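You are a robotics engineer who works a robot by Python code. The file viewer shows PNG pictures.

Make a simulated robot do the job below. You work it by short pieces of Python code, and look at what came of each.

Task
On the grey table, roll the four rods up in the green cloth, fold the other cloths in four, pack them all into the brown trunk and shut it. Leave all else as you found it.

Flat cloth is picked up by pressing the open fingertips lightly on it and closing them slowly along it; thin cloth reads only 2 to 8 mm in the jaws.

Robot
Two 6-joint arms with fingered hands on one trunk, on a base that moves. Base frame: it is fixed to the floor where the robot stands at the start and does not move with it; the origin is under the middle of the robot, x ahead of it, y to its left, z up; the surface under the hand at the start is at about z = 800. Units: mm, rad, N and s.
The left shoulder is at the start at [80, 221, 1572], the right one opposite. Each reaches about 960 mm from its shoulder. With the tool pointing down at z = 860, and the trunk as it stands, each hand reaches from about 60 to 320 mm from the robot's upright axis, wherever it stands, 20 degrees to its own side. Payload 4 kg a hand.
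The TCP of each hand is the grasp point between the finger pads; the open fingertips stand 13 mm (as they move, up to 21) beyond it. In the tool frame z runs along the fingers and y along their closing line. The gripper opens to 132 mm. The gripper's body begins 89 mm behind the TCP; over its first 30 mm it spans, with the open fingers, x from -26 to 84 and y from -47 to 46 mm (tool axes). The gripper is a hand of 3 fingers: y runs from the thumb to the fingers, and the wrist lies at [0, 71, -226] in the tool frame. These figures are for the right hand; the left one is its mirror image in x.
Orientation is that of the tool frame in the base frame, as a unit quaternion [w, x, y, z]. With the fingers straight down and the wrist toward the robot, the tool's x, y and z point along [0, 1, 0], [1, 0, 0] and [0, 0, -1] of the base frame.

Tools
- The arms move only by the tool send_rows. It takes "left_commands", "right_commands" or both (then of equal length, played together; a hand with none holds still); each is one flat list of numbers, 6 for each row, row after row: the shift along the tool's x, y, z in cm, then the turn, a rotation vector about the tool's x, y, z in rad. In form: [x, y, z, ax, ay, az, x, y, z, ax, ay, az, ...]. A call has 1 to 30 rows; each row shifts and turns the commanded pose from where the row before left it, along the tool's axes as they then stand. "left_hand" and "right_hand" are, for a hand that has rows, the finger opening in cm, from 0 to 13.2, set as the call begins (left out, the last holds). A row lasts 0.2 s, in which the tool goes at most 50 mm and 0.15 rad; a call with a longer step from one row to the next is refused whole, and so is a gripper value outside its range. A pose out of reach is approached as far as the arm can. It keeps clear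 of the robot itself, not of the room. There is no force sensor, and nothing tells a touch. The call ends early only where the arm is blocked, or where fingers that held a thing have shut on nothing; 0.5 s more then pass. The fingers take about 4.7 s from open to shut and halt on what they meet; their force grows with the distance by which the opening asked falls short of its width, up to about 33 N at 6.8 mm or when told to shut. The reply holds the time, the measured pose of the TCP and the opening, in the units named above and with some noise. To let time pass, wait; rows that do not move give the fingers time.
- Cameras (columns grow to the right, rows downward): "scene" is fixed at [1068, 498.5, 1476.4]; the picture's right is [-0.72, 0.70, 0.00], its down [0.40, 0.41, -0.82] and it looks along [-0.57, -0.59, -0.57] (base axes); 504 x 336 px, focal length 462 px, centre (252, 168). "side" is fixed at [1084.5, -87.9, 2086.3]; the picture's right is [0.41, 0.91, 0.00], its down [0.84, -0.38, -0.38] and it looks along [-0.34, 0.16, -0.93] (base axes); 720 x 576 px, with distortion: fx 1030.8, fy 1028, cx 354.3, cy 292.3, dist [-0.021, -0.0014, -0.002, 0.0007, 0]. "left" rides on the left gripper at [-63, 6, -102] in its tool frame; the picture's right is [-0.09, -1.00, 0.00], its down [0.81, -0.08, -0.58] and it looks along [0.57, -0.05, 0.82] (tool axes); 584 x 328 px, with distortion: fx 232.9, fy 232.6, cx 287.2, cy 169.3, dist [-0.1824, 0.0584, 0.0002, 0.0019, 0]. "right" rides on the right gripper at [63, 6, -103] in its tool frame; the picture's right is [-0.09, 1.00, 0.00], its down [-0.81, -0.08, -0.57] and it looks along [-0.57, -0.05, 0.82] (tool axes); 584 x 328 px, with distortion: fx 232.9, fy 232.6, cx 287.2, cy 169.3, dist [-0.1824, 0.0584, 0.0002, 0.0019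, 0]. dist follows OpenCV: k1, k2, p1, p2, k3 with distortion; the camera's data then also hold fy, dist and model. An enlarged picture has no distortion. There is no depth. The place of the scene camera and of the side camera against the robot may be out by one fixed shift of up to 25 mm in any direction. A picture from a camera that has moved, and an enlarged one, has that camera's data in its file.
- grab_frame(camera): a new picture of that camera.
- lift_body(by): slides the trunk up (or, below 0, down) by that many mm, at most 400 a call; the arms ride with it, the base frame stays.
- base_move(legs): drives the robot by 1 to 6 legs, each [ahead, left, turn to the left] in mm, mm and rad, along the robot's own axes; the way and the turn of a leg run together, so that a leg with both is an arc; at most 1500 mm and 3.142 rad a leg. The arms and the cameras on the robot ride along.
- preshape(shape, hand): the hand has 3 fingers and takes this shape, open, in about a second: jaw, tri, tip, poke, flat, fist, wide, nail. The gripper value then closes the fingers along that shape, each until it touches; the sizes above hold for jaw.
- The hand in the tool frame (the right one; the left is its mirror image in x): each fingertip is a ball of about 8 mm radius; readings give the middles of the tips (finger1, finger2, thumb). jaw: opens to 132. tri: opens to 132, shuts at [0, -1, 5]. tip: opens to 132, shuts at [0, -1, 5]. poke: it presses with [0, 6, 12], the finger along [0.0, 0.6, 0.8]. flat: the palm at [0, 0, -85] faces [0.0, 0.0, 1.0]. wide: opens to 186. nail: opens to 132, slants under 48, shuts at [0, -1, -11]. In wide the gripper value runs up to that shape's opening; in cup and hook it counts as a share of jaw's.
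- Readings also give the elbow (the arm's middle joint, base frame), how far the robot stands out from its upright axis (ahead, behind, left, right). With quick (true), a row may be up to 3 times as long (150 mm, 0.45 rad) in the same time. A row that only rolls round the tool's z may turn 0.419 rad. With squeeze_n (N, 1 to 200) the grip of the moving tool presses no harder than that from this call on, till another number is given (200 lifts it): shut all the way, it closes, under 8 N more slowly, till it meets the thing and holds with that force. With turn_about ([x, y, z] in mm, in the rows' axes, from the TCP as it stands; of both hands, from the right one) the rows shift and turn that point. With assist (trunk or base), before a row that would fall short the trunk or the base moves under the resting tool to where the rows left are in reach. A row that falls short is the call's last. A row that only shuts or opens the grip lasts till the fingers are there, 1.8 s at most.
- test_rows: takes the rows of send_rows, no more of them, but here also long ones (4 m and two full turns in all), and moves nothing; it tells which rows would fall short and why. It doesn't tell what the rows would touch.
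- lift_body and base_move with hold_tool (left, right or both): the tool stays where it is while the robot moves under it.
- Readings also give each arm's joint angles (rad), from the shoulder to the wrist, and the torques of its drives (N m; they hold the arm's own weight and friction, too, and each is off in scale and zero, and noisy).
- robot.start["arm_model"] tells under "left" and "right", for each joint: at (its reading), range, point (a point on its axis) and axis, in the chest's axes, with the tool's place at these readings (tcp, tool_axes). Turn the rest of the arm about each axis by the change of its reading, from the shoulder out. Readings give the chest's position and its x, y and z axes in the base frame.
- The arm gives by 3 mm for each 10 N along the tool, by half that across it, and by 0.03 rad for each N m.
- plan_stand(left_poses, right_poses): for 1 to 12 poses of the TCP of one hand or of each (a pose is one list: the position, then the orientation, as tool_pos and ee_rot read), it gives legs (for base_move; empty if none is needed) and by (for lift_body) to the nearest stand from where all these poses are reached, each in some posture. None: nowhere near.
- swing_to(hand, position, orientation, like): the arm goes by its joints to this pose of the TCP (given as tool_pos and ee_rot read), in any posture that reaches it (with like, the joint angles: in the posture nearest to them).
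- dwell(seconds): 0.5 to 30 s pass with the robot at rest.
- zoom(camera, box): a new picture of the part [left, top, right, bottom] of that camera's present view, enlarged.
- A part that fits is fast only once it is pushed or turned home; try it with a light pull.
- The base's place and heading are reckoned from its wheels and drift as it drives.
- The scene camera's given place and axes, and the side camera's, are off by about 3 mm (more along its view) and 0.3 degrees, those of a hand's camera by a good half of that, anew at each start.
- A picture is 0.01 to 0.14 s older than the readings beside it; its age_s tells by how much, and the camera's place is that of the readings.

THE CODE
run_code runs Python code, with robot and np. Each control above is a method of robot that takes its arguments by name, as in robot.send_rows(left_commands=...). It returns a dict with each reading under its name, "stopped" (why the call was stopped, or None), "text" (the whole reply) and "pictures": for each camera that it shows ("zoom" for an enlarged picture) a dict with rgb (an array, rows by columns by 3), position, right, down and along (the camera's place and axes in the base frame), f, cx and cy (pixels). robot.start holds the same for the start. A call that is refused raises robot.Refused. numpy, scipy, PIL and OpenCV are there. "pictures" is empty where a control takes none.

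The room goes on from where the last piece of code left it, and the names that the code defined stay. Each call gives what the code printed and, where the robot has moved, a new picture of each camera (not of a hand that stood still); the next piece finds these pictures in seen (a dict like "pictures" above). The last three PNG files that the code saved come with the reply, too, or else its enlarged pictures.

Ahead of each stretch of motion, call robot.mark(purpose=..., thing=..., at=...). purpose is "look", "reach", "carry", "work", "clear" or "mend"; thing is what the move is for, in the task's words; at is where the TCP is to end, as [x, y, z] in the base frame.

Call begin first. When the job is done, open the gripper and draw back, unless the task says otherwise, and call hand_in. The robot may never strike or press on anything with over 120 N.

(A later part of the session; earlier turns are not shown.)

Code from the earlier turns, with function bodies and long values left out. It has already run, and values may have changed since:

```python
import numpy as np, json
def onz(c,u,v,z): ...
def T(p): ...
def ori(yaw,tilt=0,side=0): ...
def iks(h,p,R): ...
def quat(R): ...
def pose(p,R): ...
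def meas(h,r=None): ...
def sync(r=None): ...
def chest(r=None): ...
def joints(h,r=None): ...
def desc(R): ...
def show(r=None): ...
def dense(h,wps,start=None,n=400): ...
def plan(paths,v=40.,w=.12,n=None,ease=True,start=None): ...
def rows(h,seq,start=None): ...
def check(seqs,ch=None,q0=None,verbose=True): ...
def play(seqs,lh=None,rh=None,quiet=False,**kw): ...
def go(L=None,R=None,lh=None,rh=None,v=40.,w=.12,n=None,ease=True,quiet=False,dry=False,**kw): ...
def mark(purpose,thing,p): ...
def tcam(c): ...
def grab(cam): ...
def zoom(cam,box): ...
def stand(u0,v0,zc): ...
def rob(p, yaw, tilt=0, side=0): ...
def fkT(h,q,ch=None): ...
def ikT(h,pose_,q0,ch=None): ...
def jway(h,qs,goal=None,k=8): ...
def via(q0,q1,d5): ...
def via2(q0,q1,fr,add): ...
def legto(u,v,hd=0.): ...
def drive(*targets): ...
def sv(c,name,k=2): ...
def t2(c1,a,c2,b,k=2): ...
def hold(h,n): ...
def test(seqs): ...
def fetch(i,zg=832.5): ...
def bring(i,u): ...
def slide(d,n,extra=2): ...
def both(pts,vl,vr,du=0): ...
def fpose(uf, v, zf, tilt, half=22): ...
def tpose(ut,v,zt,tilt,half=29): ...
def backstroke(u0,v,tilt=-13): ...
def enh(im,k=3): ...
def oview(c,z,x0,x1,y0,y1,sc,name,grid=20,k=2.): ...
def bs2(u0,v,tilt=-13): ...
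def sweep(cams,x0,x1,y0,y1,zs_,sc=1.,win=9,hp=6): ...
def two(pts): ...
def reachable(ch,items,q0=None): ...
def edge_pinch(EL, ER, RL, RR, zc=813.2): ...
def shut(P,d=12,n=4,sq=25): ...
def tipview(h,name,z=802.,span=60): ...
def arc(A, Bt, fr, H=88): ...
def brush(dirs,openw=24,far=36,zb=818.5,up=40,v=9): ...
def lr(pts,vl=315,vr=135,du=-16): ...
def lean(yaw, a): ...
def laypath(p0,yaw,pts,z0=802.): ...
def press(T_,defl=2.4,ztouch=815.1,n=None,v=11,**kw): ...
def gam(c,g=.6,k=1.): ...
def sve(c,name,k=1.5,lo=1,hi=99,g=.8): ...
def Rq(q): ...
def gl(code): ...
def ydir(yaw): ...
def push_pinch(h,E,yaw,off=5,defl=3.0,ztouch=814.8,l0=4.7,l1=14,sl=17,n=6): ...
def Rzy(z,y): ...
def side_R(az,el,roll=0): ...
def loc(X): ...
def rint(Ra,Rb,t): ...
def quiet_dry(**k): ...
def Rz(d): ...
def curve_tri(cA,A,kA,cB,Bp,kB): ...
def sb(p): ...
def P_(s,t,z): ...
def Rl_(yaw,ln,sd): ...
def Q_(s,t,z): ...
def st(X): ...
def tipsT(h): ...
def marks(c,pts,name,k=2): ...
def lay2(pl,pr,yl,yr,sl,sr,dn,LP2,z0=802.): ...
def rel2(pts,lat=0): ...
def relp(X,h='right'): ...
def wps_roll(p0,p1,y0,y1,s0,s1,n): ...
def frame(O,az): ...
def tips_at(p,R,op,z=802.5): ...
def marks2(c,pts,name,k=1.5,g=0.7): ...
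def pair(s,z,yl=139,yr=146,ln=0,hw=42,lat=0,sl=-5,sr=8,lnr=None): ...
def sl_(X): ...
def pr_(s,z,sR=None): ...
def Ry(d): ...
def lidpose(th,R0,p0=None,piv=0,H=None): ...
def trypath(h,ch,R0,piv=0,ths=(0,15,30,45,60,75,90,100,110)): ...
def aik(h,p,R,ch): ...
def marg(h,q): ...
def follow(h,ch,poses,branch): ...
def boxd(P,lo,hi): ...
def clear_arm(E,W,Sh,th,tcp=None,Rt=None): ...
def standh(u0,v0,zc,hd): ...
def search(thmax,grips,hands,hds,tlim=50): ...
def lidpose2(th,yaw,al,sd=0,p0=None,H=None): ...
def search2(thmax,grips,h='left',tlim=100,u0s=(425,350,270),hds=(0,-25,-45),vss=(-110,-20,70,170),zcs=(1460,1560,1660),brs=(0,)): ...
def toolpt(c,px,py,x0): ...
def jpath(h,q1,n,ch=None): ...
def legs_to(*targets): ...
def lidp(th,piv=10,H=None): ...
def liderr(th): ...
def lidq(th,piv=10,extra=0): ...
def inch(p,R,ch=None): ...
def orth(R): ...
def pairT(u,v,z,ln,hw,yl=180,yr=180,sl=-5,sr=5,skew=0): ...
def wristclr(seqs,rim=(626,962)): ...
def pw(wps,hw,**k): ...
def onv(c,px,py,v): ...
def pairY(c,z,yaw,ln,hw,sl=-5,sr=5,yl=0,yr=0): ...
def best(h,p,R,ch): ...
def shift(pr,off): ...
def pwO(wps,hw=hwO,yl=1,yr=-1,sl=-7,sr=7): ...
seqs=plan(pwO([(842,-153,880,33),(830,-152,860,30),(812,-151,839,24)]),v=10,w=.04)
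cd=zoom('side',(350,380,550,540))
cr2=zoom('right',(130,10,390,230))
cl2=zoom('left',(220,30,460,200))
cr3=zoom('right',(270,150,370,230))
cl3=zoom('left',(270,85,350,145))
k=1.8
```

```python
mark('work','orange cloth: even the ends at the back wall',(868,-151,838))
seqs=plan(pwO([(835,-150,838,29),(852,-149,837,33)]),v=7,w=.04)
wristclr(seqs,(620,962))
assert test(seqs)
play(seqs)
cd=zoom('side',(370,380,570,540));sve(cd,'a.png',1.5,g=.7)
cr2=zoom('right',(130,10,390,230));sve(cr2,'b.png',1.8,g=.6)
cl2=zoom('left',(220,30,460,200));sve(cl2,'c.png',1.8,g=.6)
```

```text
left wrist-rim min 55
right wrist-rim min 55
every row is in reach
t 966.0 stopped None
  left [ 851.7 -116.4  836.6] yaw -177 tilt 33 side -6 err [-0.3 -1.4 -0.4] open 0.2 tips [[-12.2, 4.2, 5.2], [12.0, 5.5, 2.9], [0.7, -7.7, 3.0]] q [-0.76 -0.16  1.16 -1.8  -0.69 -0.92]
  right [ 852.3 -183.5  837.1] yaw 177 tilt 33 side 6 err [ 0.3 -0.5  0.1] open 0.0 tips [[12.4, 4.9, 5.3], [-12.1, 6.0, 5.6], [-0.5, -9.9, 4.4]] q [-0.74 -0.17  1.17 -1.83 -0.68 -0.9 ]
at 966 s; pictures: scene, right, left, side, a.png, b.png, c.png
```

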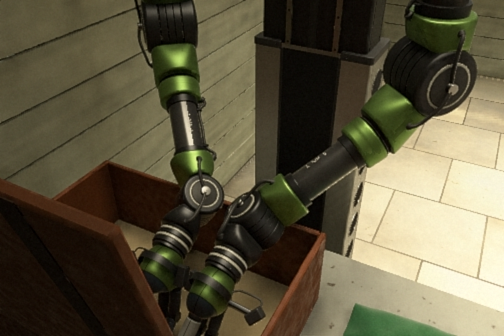

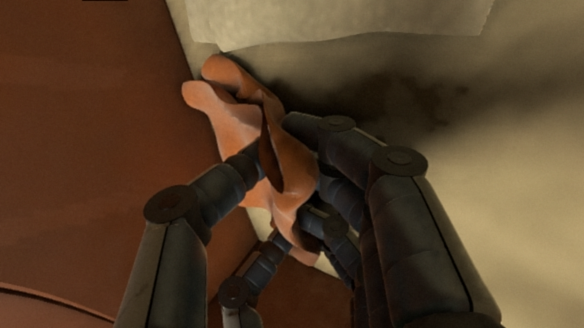

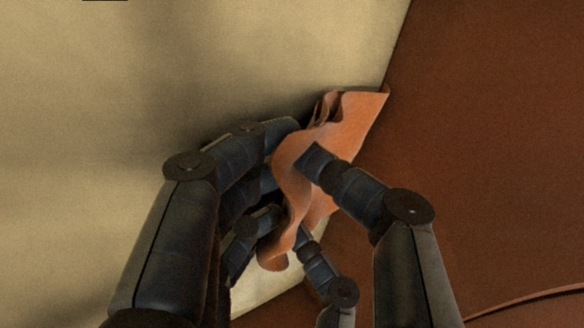

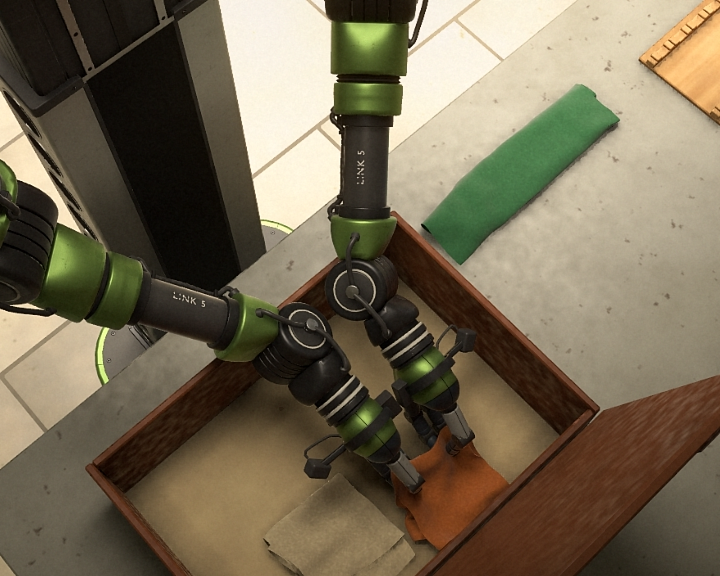

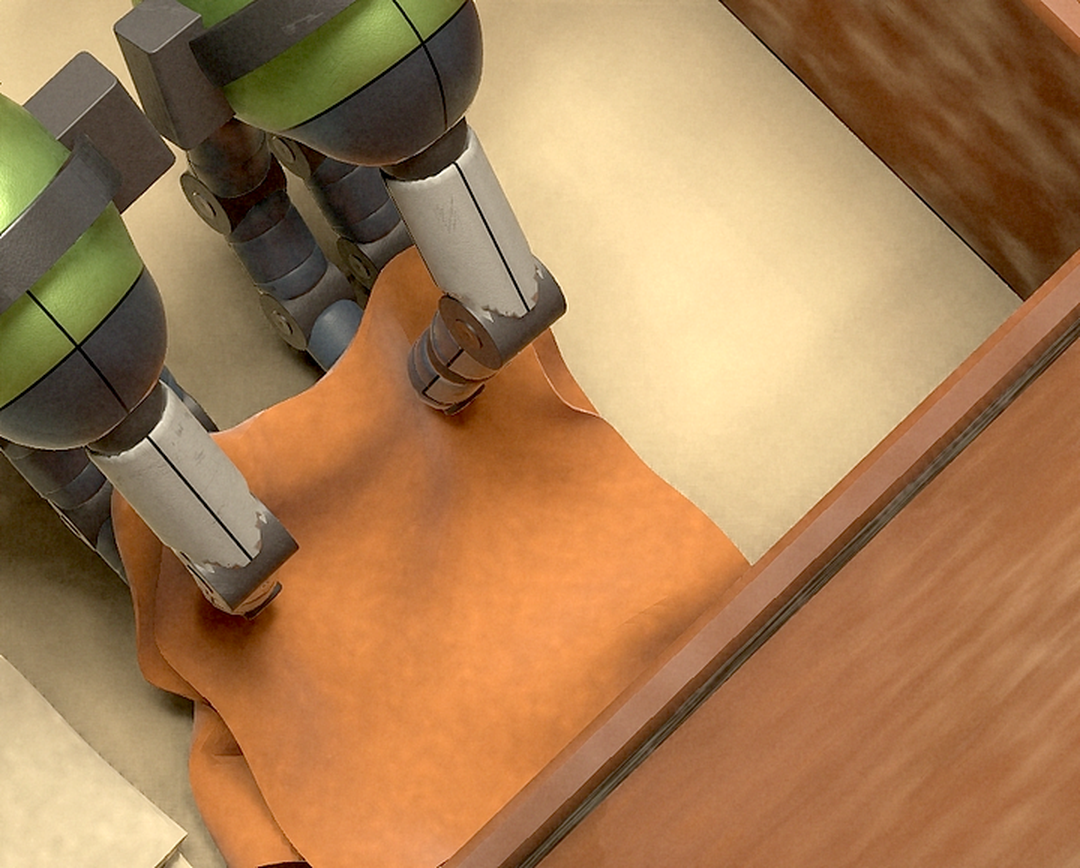

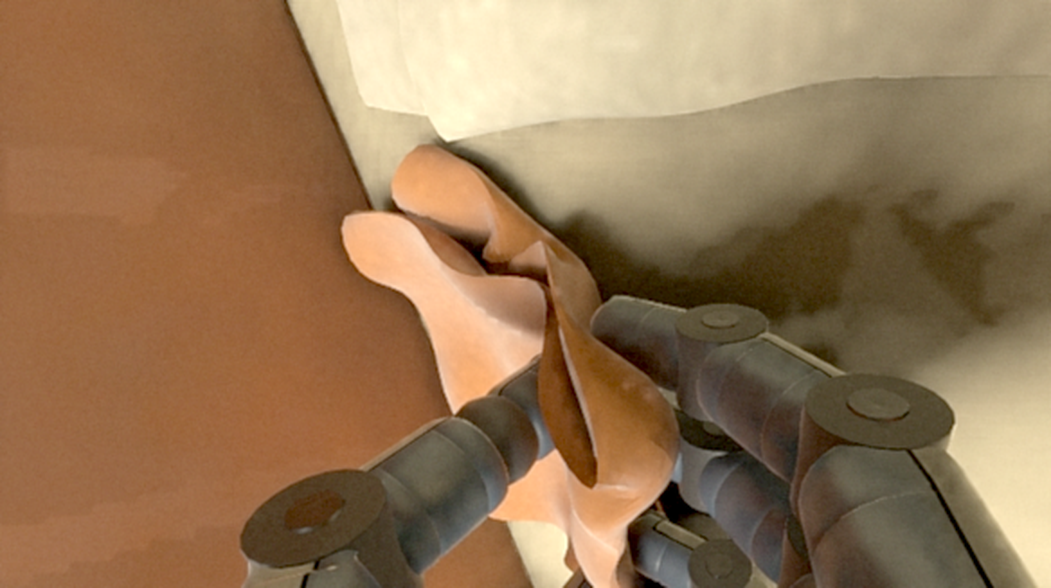

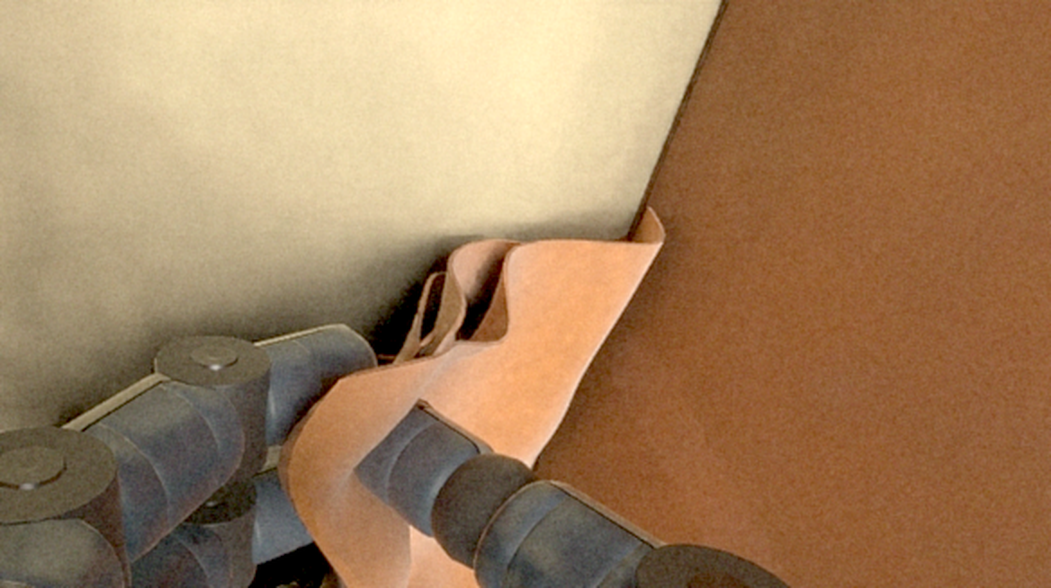

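```python
seqs=plan(pwO([(875,-148,838,33)]),v=6,w=.04)
wristclr(seqs,(620,962))
assert test(seqs)
play(seqs)
cd=zoom('side',(370,380,570,540));sve(cd,'a.png',1.5,g=.7)
cr2=zoom('right',(130,10,390,230));sve(cr2,'b.png',1.8,g=.6)
cl2=zoom('left',(220,30,460,200));sve(cl2,'c.png',1.8,g=.6)
```

```text
left wrist-rim min 57
right wrist-rim min 57
every row is in reach
t 967.6 stopped None
  left [ 874.9 -115.7  837.6] yaw -177 tilt 33 side -6 err [-0.1 -1.7 -0.4] open 0.2 tips [[-12.2, 4.2, 5.2], [12.0, 5.5, 2.9], [0.7, -7.7, 3.0]] q [-0.7  -0.12  1.13 -1.84 -0.64 -0.9 ]
  right [ 875.5 -182.8  838. ] yaw 177 tilt 33 side 6 err [ 0.5 -0.8  0. ] open 0.0 tips [[12.4, 4.9, 5.3], [-12.1, 6.0, 5.6], [-0.5, -9.9, 4.4]] q [-0.69 -0.12  1.13 -1.87 -0.64 -0.88]
at 968 s; pictures: scene, right, left, side, a.png, b.png, c.png
```

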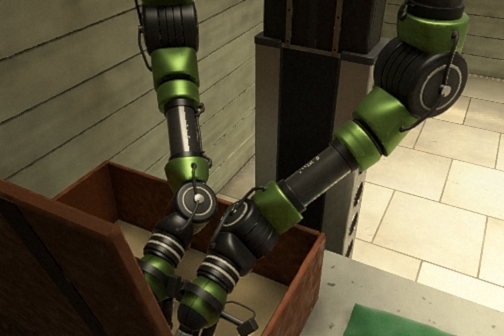

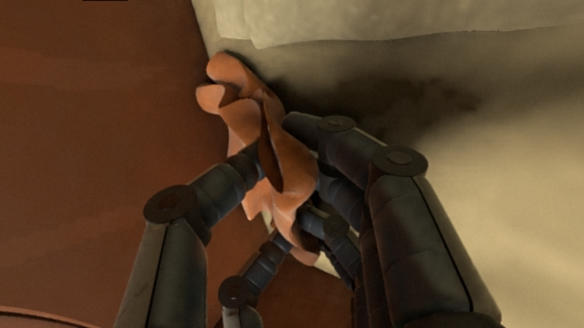

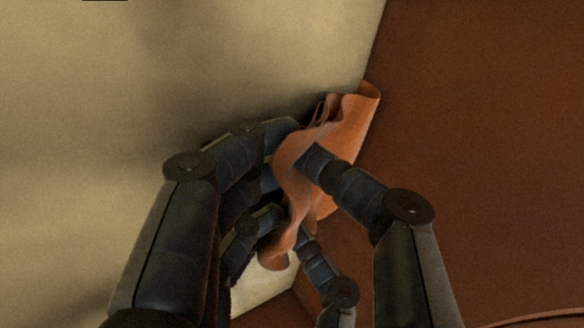

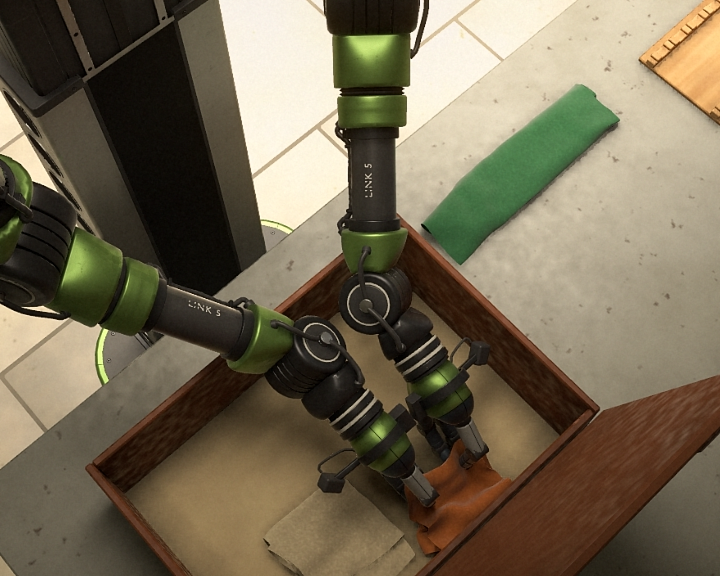

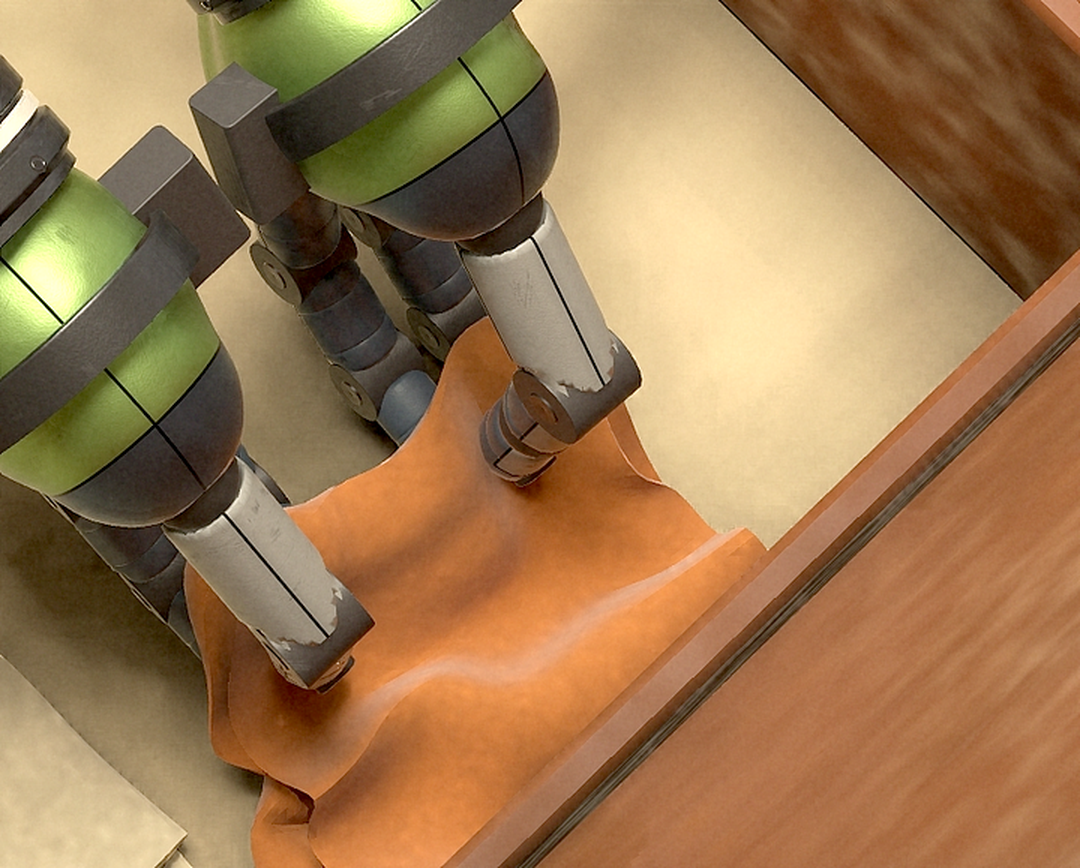

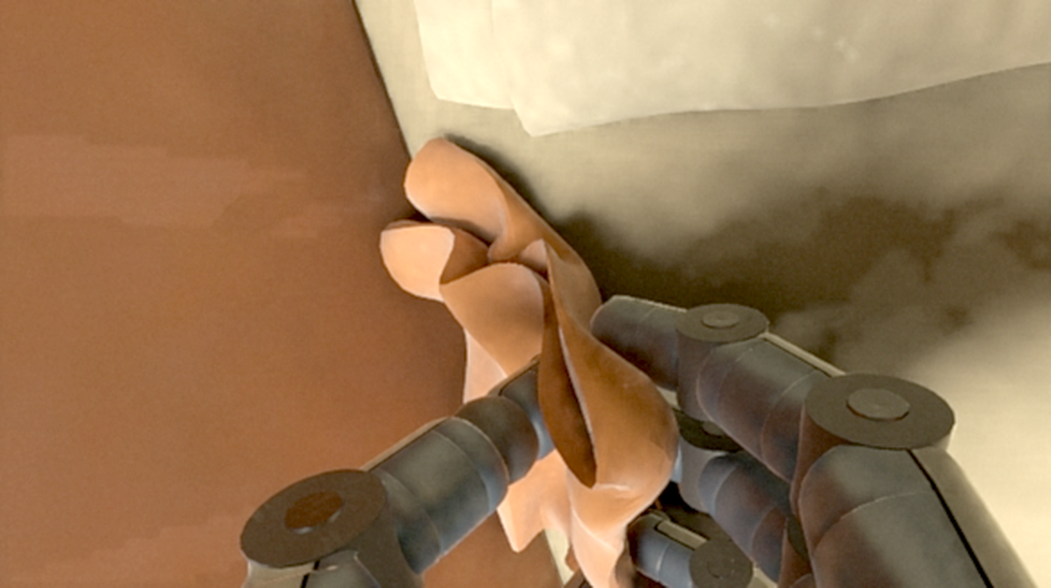

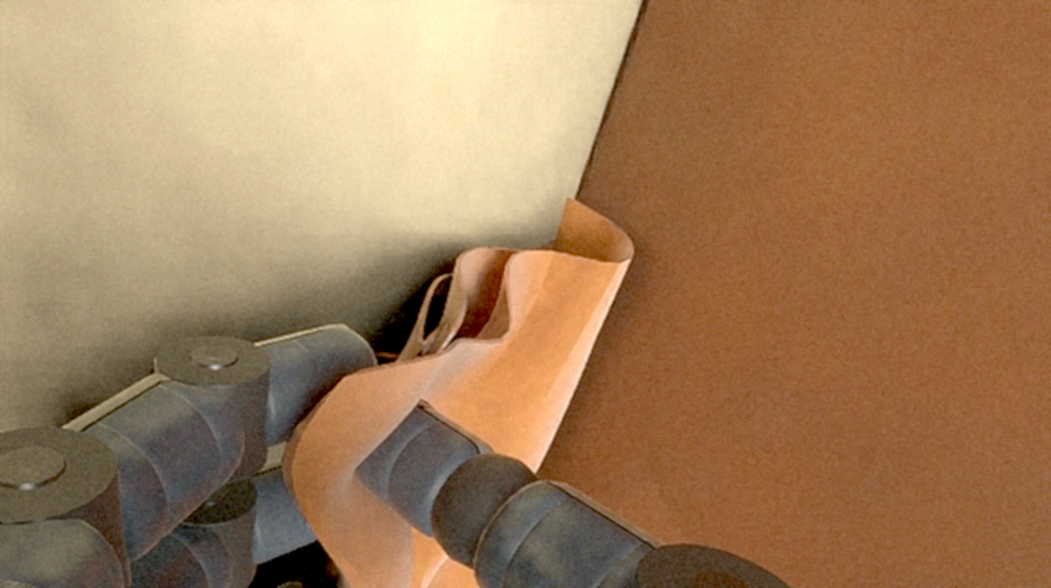

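```python
mark('clear','orange cloth',(790,-148,870))
seqs=plan(pwO([(863,-148,840,24)]),n=5,ease=False)
wristclr(seqs,(620,962));play(seqs,lh=26,rh=26,quiet=True)
seqs=plan(pwO([(842,-148,839,14),(815,-149,846,8),(790,-150,870,4)]),v=9,w=.045)
wristclr(seqs,(620,962))
assert test(seqs)
play(seqs)
cd=zoom('side',(370,380,570,540));sve(cd,'a.png',1.5,g=.7)
cr2=zoom('right',(60,20,360,200));sve(cr2,'b.png',1.8,g=.6)
cl2=zoom('left',(250,20,550,200));sve(cl2,'c.png',1.8,g=.6)
```

```text
left wrist-rim min 81
right wrist-rim min 81
left wrist-rim min 104
right wrist-rim min 104
every row is in reach
t 972.5 stopped None
  left [ 789.7 -117.5  869.8] yaw -179 tilt 4 side -7 err [-0.3 -1.5 -0.2] open 25.2 tips [[-12.0, 21.6, 4.5], [11.6, 20.6, 5.9], [0.4, -22.4, 4.3]] q [-0.66 -0.25  1.58 -0.59 -0.73 -2.09]
  right [ 789.7 -185.2  869.9] yaw 179 tilt 4 side 7 err [-0.3 -1.2 -0.1] open 26.5 tips [[11.7, 20.6, 4.7], [-12.3, 20.9, 4.9], [-0.1, -22.1, 4.4]] q [-0.64 -0.26  1.59 -0.58 -0.71 -2.11]
at 972 s; pictures: scene, right, left, side, a.png, b.png, c.png
```

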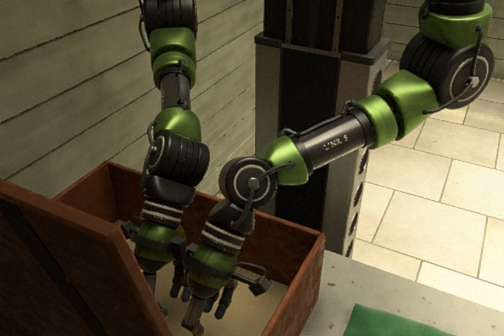

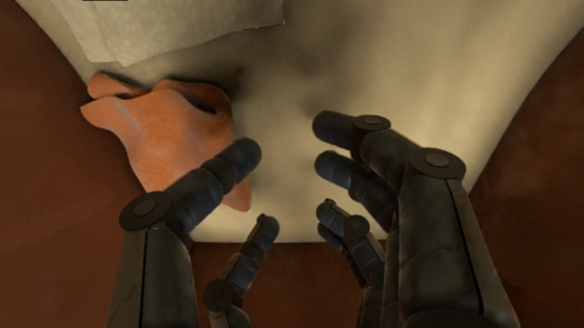

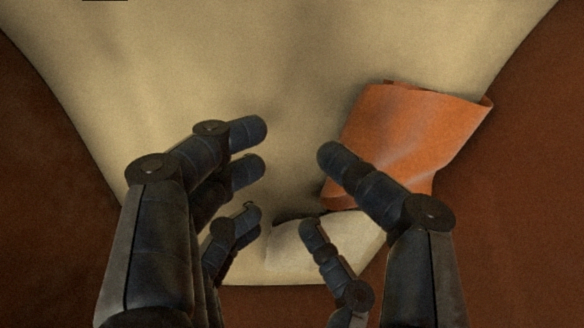

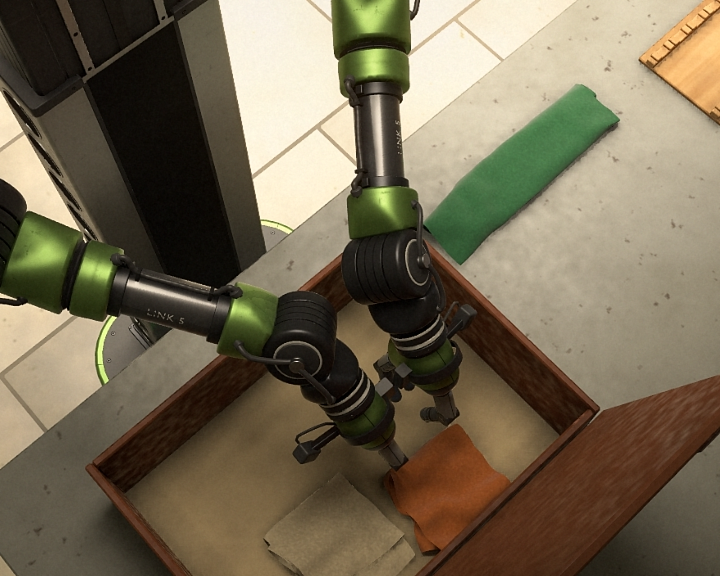

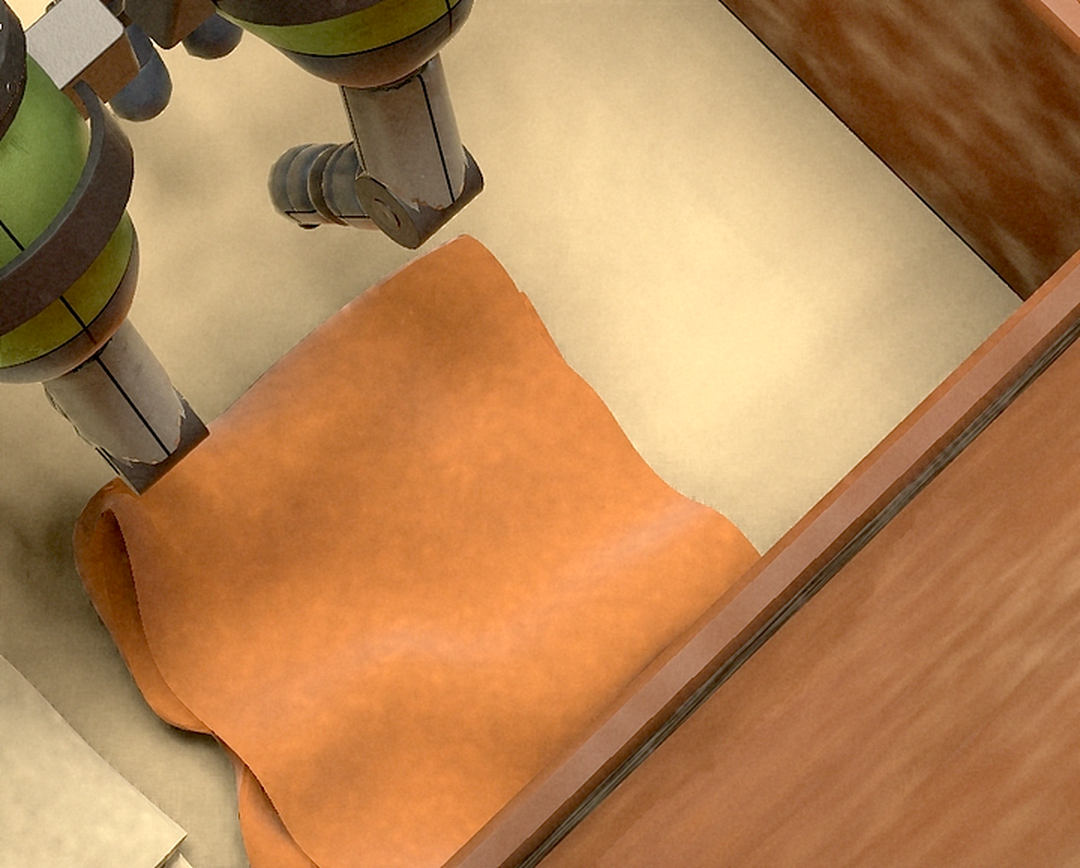

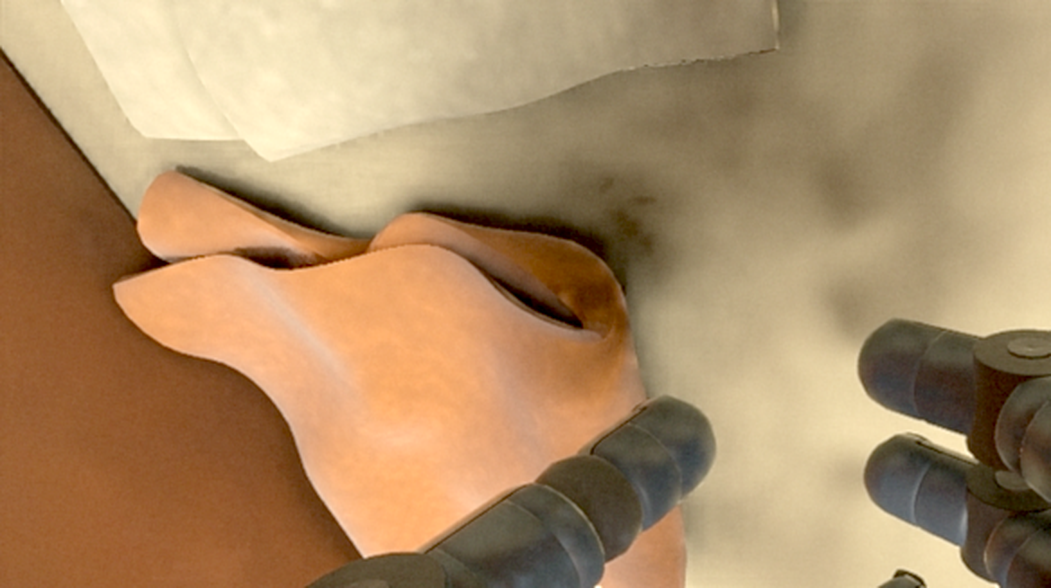

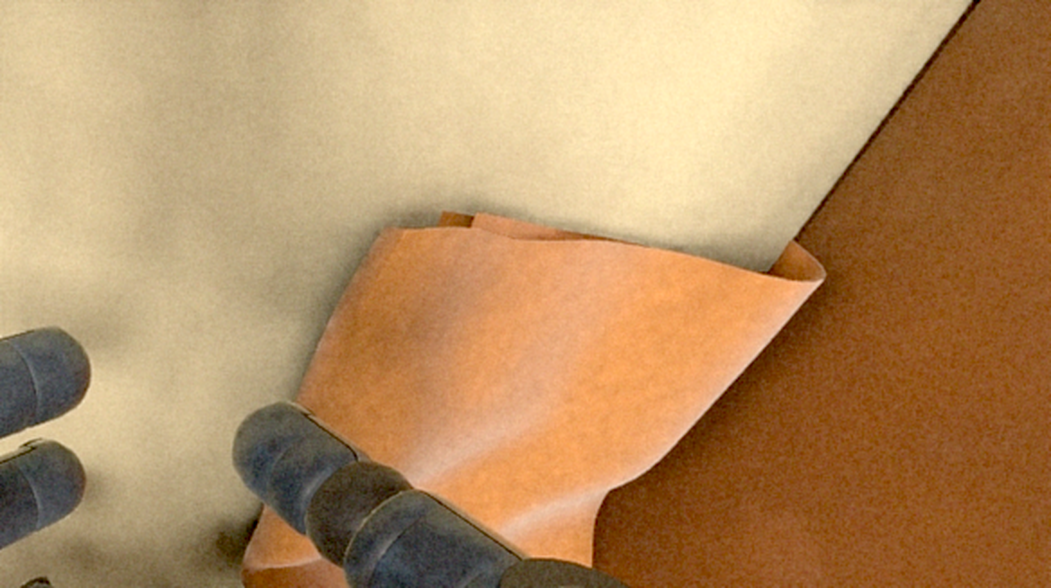

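```python
k=1.8
print('left arch top',[onz(cl2,824/k,275/k,z).round(0) for z in (825,835,845)],'left corner',onz(cl2,795/k,240/k,814).round(0))
print('right upper end',[onz(cr2,114/k,287/k,z).round(0) for z in (822,830,838)],'lower',onz(cr2,170/k,170/k,818).round(0))
print('spine left',onz(cl2,388/k,228/k,822).round(0),'spine right',onz(cr2,615/k,280/k,822).round(0))
for v0 in (680,700,720):
  for zc in (1400,1450,1490,1520):
    s=''
    for z,ln in ((816,-1),(1000,10)):
        a,b=pairY((980,530),z,154,ln,38,-5,5)
        for h,(p,R) in zip(('left','right'),(a,b)):
            o=best(h,p,R,stand(414,v0,zc)); s+=' | '+(h[0]+' %.2f j%d q5 %.2f el%d'%(o[0],o[3].argmin()+1,o[1][4],o[2][2]) if o else 'none')
    print(v0,zc,s)
```

```text
left arch top [array([947., -91., 825.]), array([935., -87., 835.]), array([922., -84., 845.])] left corner [946. -87. 814.]
right upper end [array([ 956., -210.,  822.]), array([ 946., -212.,  830.]), array([ 936., -215.,  838.])] lower [ 925. -232.  818.]
spine left [841. -91. 822.] spine right [ 831. -200.  822.]
680 1400  | l 0.01 j6 q5 -0.88 el1078 | r 0.52 j6 q5 -1.10 el1028 | l 0.02 j6 q5 -1.21 el1070 | r 0.41 j6 q5 -1.43 el1031
680 1450  | l 0.01 j6 q5 -0.71 el1135 | r 0.58 j6 q5 -0.97 el1078 | l 0.02 j6 q5 -1.08 el1112 | r 0.48 j6 q5 -1.30 el1077
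680 1490  | l 0.01 j6 q5 -0.54 el1189 | r 0.63 j6 q5 -0.85 el1120 | l 0.03 j6 q5 -0.98 el1148 | r 0.53 j6 q5 -1.19 el1115
680 1520  | l 0.02 j6 q5 -0.32 el1255 | r 0.69 j6 q5 -0.76 el1151 | l 0.03 j6 q5 -0.89 el1176 | r 0.57 j6 q5 -1.11 el1144
700 1400  | l 0.05 j6 q5 -0.86 el1085 | r 0.47 j6 q5 -1.09 el1028 | l 0.05 j6 q5 -1.20 el1075 | r 0.37 j6 q5 -1.42 el1030
700 1450  | l 0.06 j6 q5 -0.69 el1144 | r 0.52 j6 q5 -0.95 el1078 | l 0.06 j6 q5 -1.07 el1117 | r 0.43 j6 q5 -1.28 el1076
700 1490  | l 0.08 j6 q5 -0.50 el1204 | r 0.57 j6 q5 -0.84 el1119 | l 0.07 j6 q5 -0.96 el1152 | r 0.48 j6 q5 -1.17 el1115
700 1520  | none | r 0.62 j6 q5 -0.75 el1151 | l 0.07 j6 q5 -0.88 el1181 | r 0.52 j6 q5 -1.09 el1144
720 1400  | l 0.09 j6 q5 -0.84 el1094 | r 0.41 j6 q5 -1.08 el1028 | l 0.08 j6 q5 -1.18 el1080 | r 0.33 j6 q5 -1.41 el1030
720 1450  | l 0.11 j6 q5 -0.65 el1156 | r 0.46 j6 q5 -0.94 el1078 | l 0.09 j6 q5 -1.06 el1122 | r 0.38 j6 q5 -1.26 el1076
720 1490  | l 0.15 j6 q5 -0.42 el1229 | r 0.51 j6 q5 -0.82 el1119 | l 0.11 j6 q5 -0.95 el1158 | r 0.43 j6 q5 -1.15 el1115
720 1520  | none | r 0.55 j6 q5 -0.73 el1151 | l 0.12 j6 q5 -0.87 el1187 | r 0.47 j6 q5 -1.07 el1144
at 972 s; pictures: none, as the robot has not moved
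```

```python
mark('reach','purple cloth',(974,532,816))
W=[pairY((795,-152),960,178,3,35,-7,7),pairY((830,-215),1075,165,2,38,-6,6,2,0)]
seqs=plan({'left':[w[0] for w in W],'right':[w[1] for w in W]},v=42,w=.1)
check(seqs);assert test(seqs)
play(seqs,lh=46,rh=46,quiet=True)
r=robot.base_move(legs=legs_to((412,695,0)));sync(r);print(r['stopped'],r['robot x, y, heading'])
r=robot.lift_body(by=-128);sync(r);show(r);print(chest()[0].round(0))
W=[pairY((968,536),925,154,0,39,-5,5,4,0)]
seqs=plan({'left':[w[0] for w in W],'right':[w[1] for w in W]},v=42,w=.1)
check(seqs);assert test(seqs)
play(seqs)
cr=grab('right');cl=grab('left')
oview(cr,806,880,1140,380,660,3.3,'a.png');oview(cl,806,880,1140,380,660,3.3,'b.png')
```

```text
left 8 rows; ik err 0.0 margins [1.22 0.88 0.56 2.33 0.76 0.31] max dq 0.11 end [-0.64 -0.04  2.   -0.21 -1.25 -2.69]
right 8 rows; ik err 0.0 margins [1.24 0.87 0.37 2.33 0.69 0.56] max dq 0.12 end [-0.43 -0.25  2.19 -0.38 -1.31 -2.44]
every row is in reach
None [169.8, 804.5, 0.312]
t 982.1 stopped None
  left [841.6 675.2 946.9] yaw 167 tilt 0 side -6 err [0. 0. 0.] open 45.0 tips [[-12.4, 31.1, 4.9], [12.3, 30.1, 5.5], [0.4, -32.4, 4.0]] q [-0.65 -0.05  2.01 -0.22 -1.25 -2.69]
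  right [821.2 603.3 946.8] yaw 165 tilt 4 side 5 err [0. 0. 0.] open 46.0 tips [[11.9, 30.6, 5.0], [-12.4, 31.9, 5.6], [-0.5, -32.0, 4.6]] q [-0.43 -0.26  2.21 -0.39 -1.31 -2.43]
[ 413.  708. 1450.]
left 7 rows; ik err 0.0 margins [1.23 1.14 0.61 2.66 0.76 0.15] max dq 0.14 end [-0.62  0.44  1.3  -0.1  -1.05 -2.85]
right 7 rows; ik err 0.0 margins [1.48 0.92 0.39 2.49 0.7  0.41] max dq 0.08 end [-0.07  0.05  1.84 -0.28 -1.25 -2.59]
every row is in reach
t 984.7 stopped None
  left [984.8 571.1 925. ] yaw 158 tilt -2 side -5 err [-0.3  0.1  0. ] open 45.0 tips [[-12.4, 31.1, 4.9], [12.3, 30.1, 5.5], [0.4, -32.4, 4.0]] q [-0.62  0.43  1.33 -0.11 -1.06 -2.85]
  right [950.9 501.4 924.8] yaw 154 tilt 2 side 4 err [-0.   0.5 -0.2] open 46.0 tips [[11.9, 30.6, 5.0], [-12.4, 31.9, 5.6], [-0.5, -32.0, 4.6]] q [-0.08  0.03  1.87 -0.29 -1.25 -2.59]
at 985 s; pictures: scene, right, left, side, a.png, b.png
```

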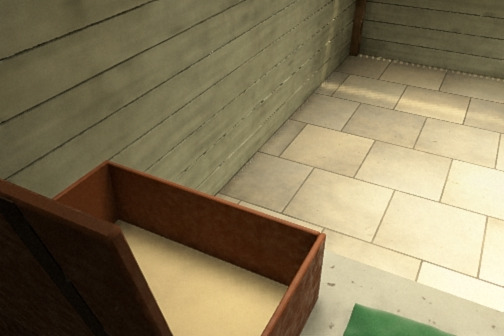

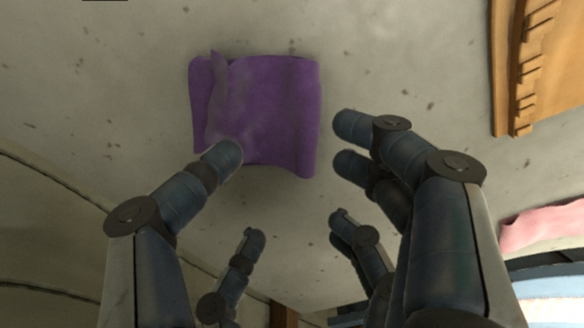

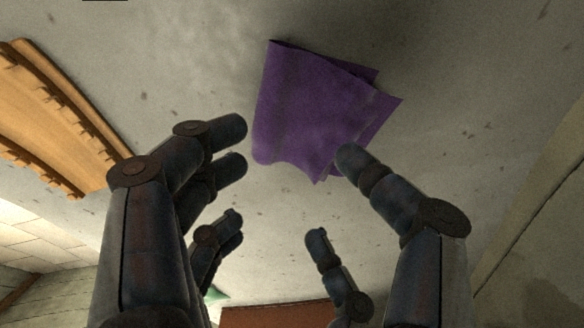

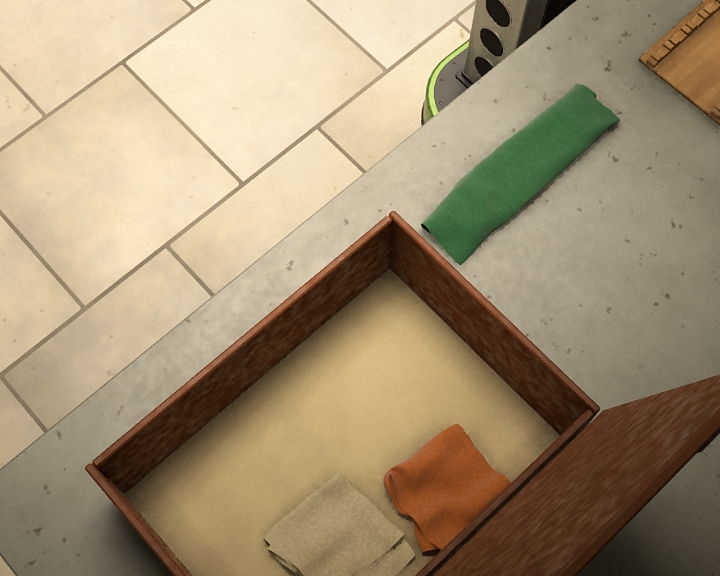

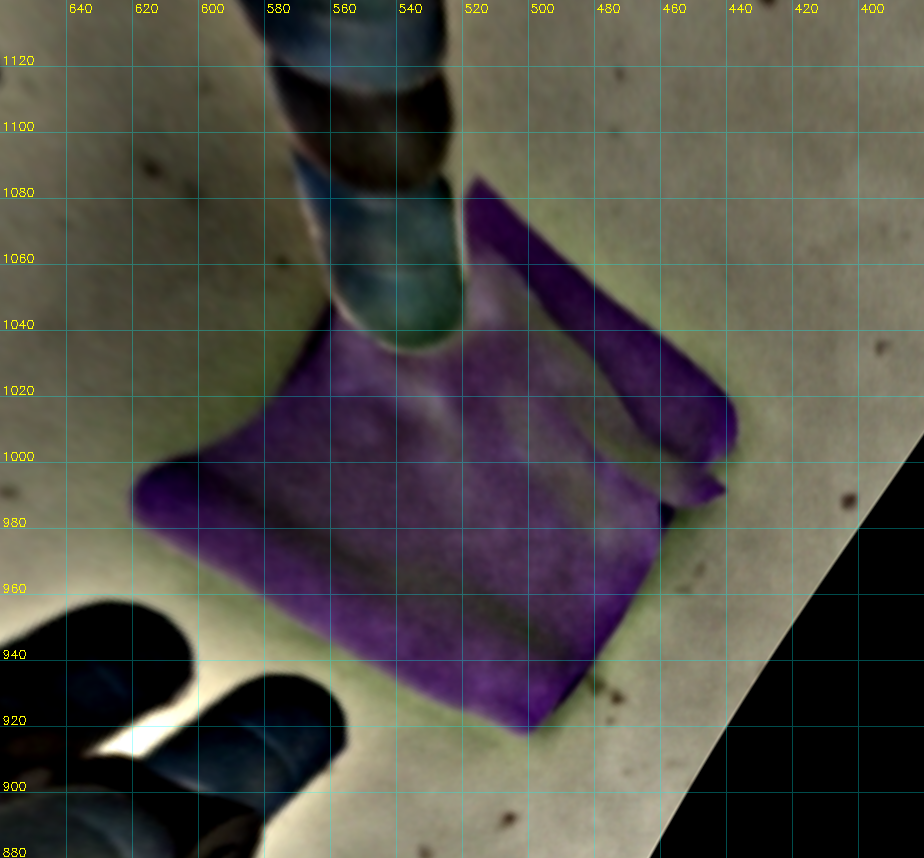

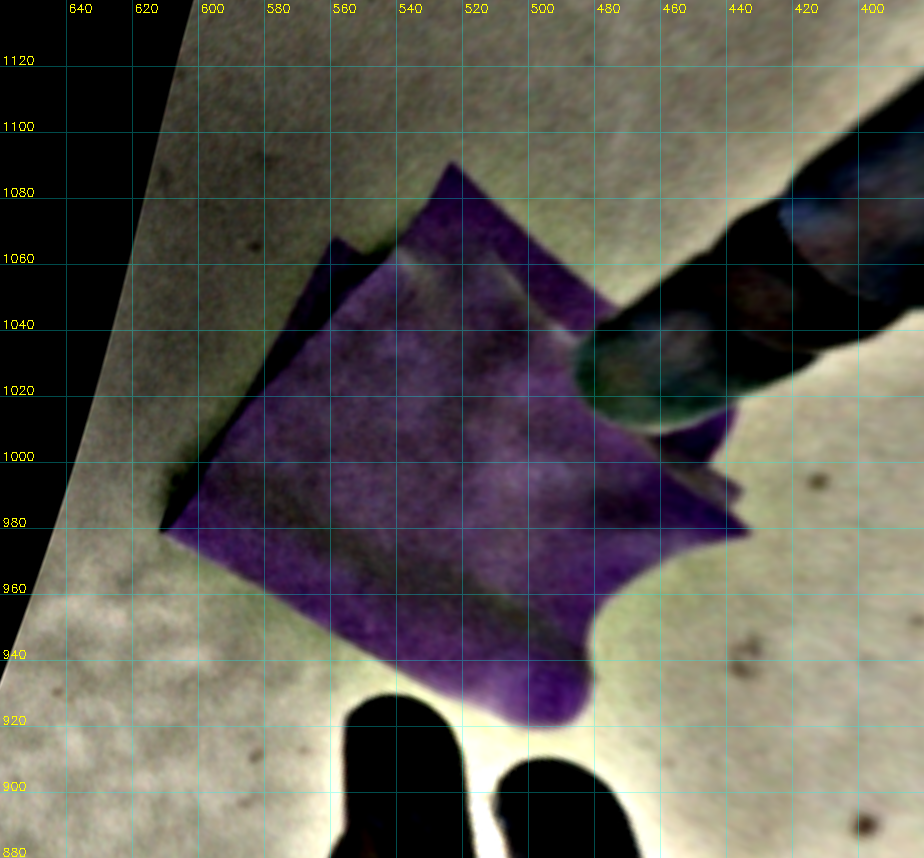

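```python
cr2=zoom('right',(160,35,350,190));sve(cr2,'b.png',2,g=.6)
cl2=zoom('left',(230,25,420,195));sve(cl2,'a.png',2,g=.6)
```

```text
at 985 s; pictures: b.png, a.png
```

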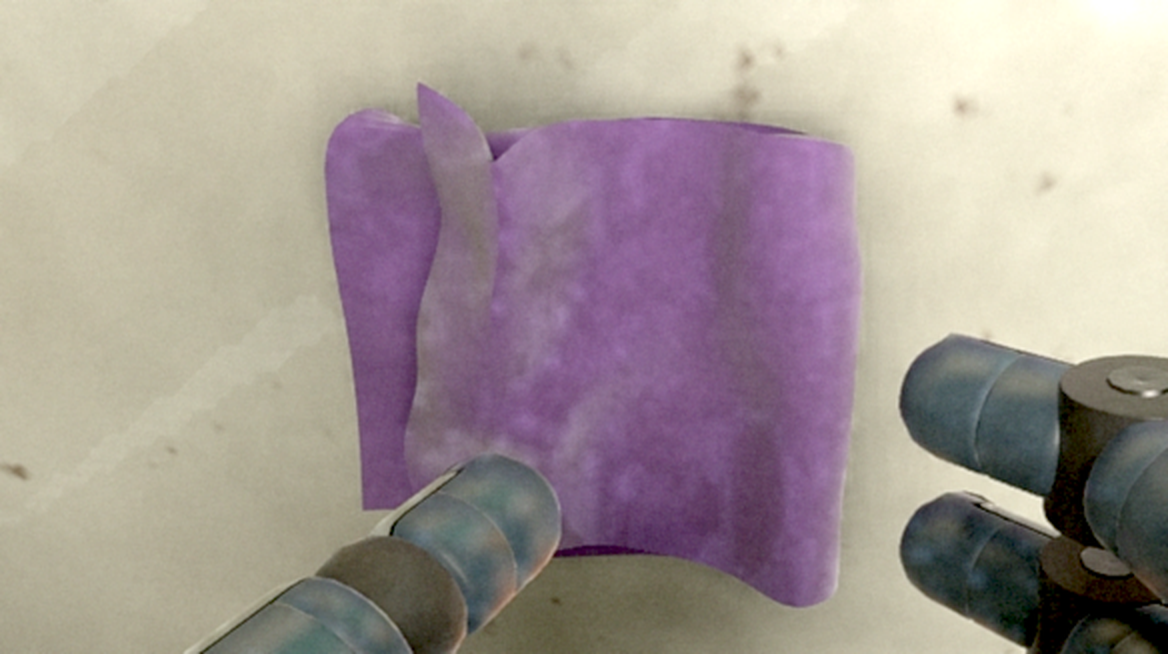

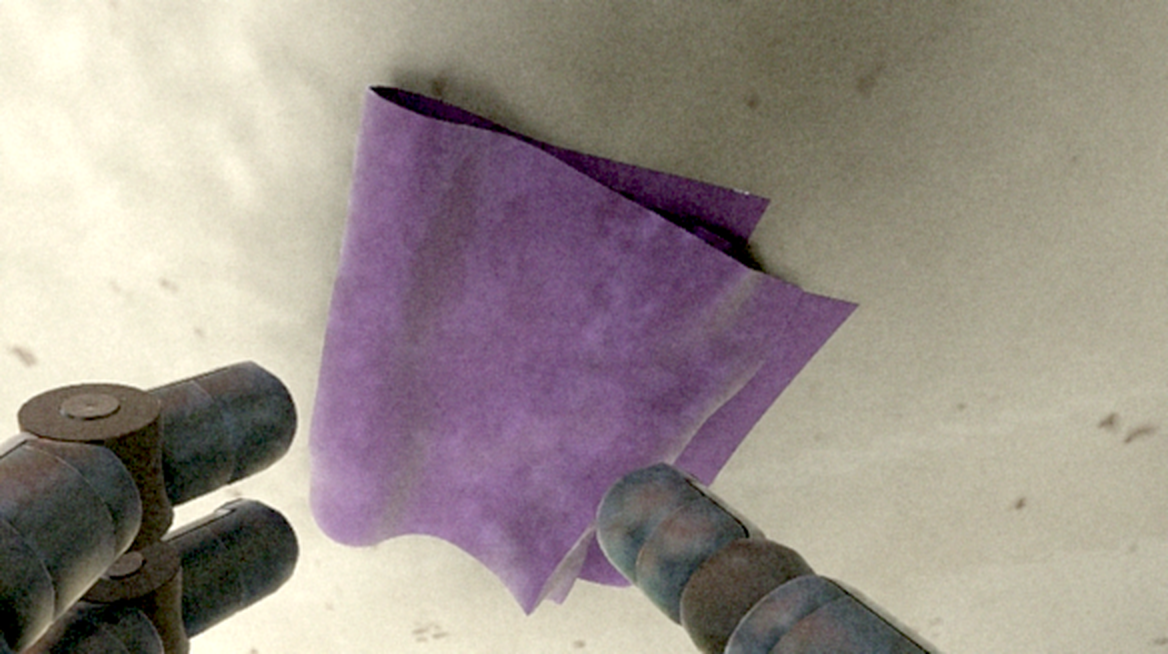

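```python
hwP=38.5
aP,bP=pairY((964.5,540.4),836,151.7,-1.2,hwP,-5,5,4,1)
seqs=plan({'left':[aP],'right':[bP]},v=25)
check(seqs);assert test(seqs)
play(seqs)
cr=grab('right');cl=grab('left')
tp=np.vstack([tipsT('left'),tipsT('right')]);tp[:,2]=805
marks(cr,tp,'a.png');marks(cl,tp,'b.png');print(tp.round(0))
```

```text
left 6 rows; ik err 0.0 margins [1.25 1.59 0.98 2.77 0.98 0.11] max dq 0.07 end [-0.61  0.46  1.01 -0.07 -0.8  -2.89]
right 6 rows; ik err 0.0 margins [1.78 1.18 0.74 2.54 0.78 0.42] max dq 0.06 end [-0.09  0.03  1.61 -0.33 -1.03 -2.47]
every row is in reach
t 986.5 stopped None
  left [982.6 574.6 835.6] yaw 156 tilt -3 side -4 err [-0.2  0.3 -0.4] open 45.0 tips [[-12.4, 31.1, 4.9], [12.3, 30.1, 5.5], [0.4, -32.4, 4.0]] q [-0.61  0.44  1.04 -0.08 -0.81 -2.88]
  right [946.  506.7 835.5] yaw 153 tilt 1 side 5 err [-0.3  0.2 -0.5] open 46.0 tips [[11.9, 30.6, 5.0], [-12.4, 31.9, 5.6], [-0.5, -32.0, 4.6]] q [-0.09  0.01  1.63 -0.32 -1.03 -2.47]
[[ 959.  598.  805.]
 [ 950.  575.  805.]
 [1012.  561.  805.]
 [ 913.  511.  805.]
 [ 923.  533.  805.]
 [ 975.  493.  805.]]
at 986 s; pictures: scene, right, left, side, a.png, b.png
```

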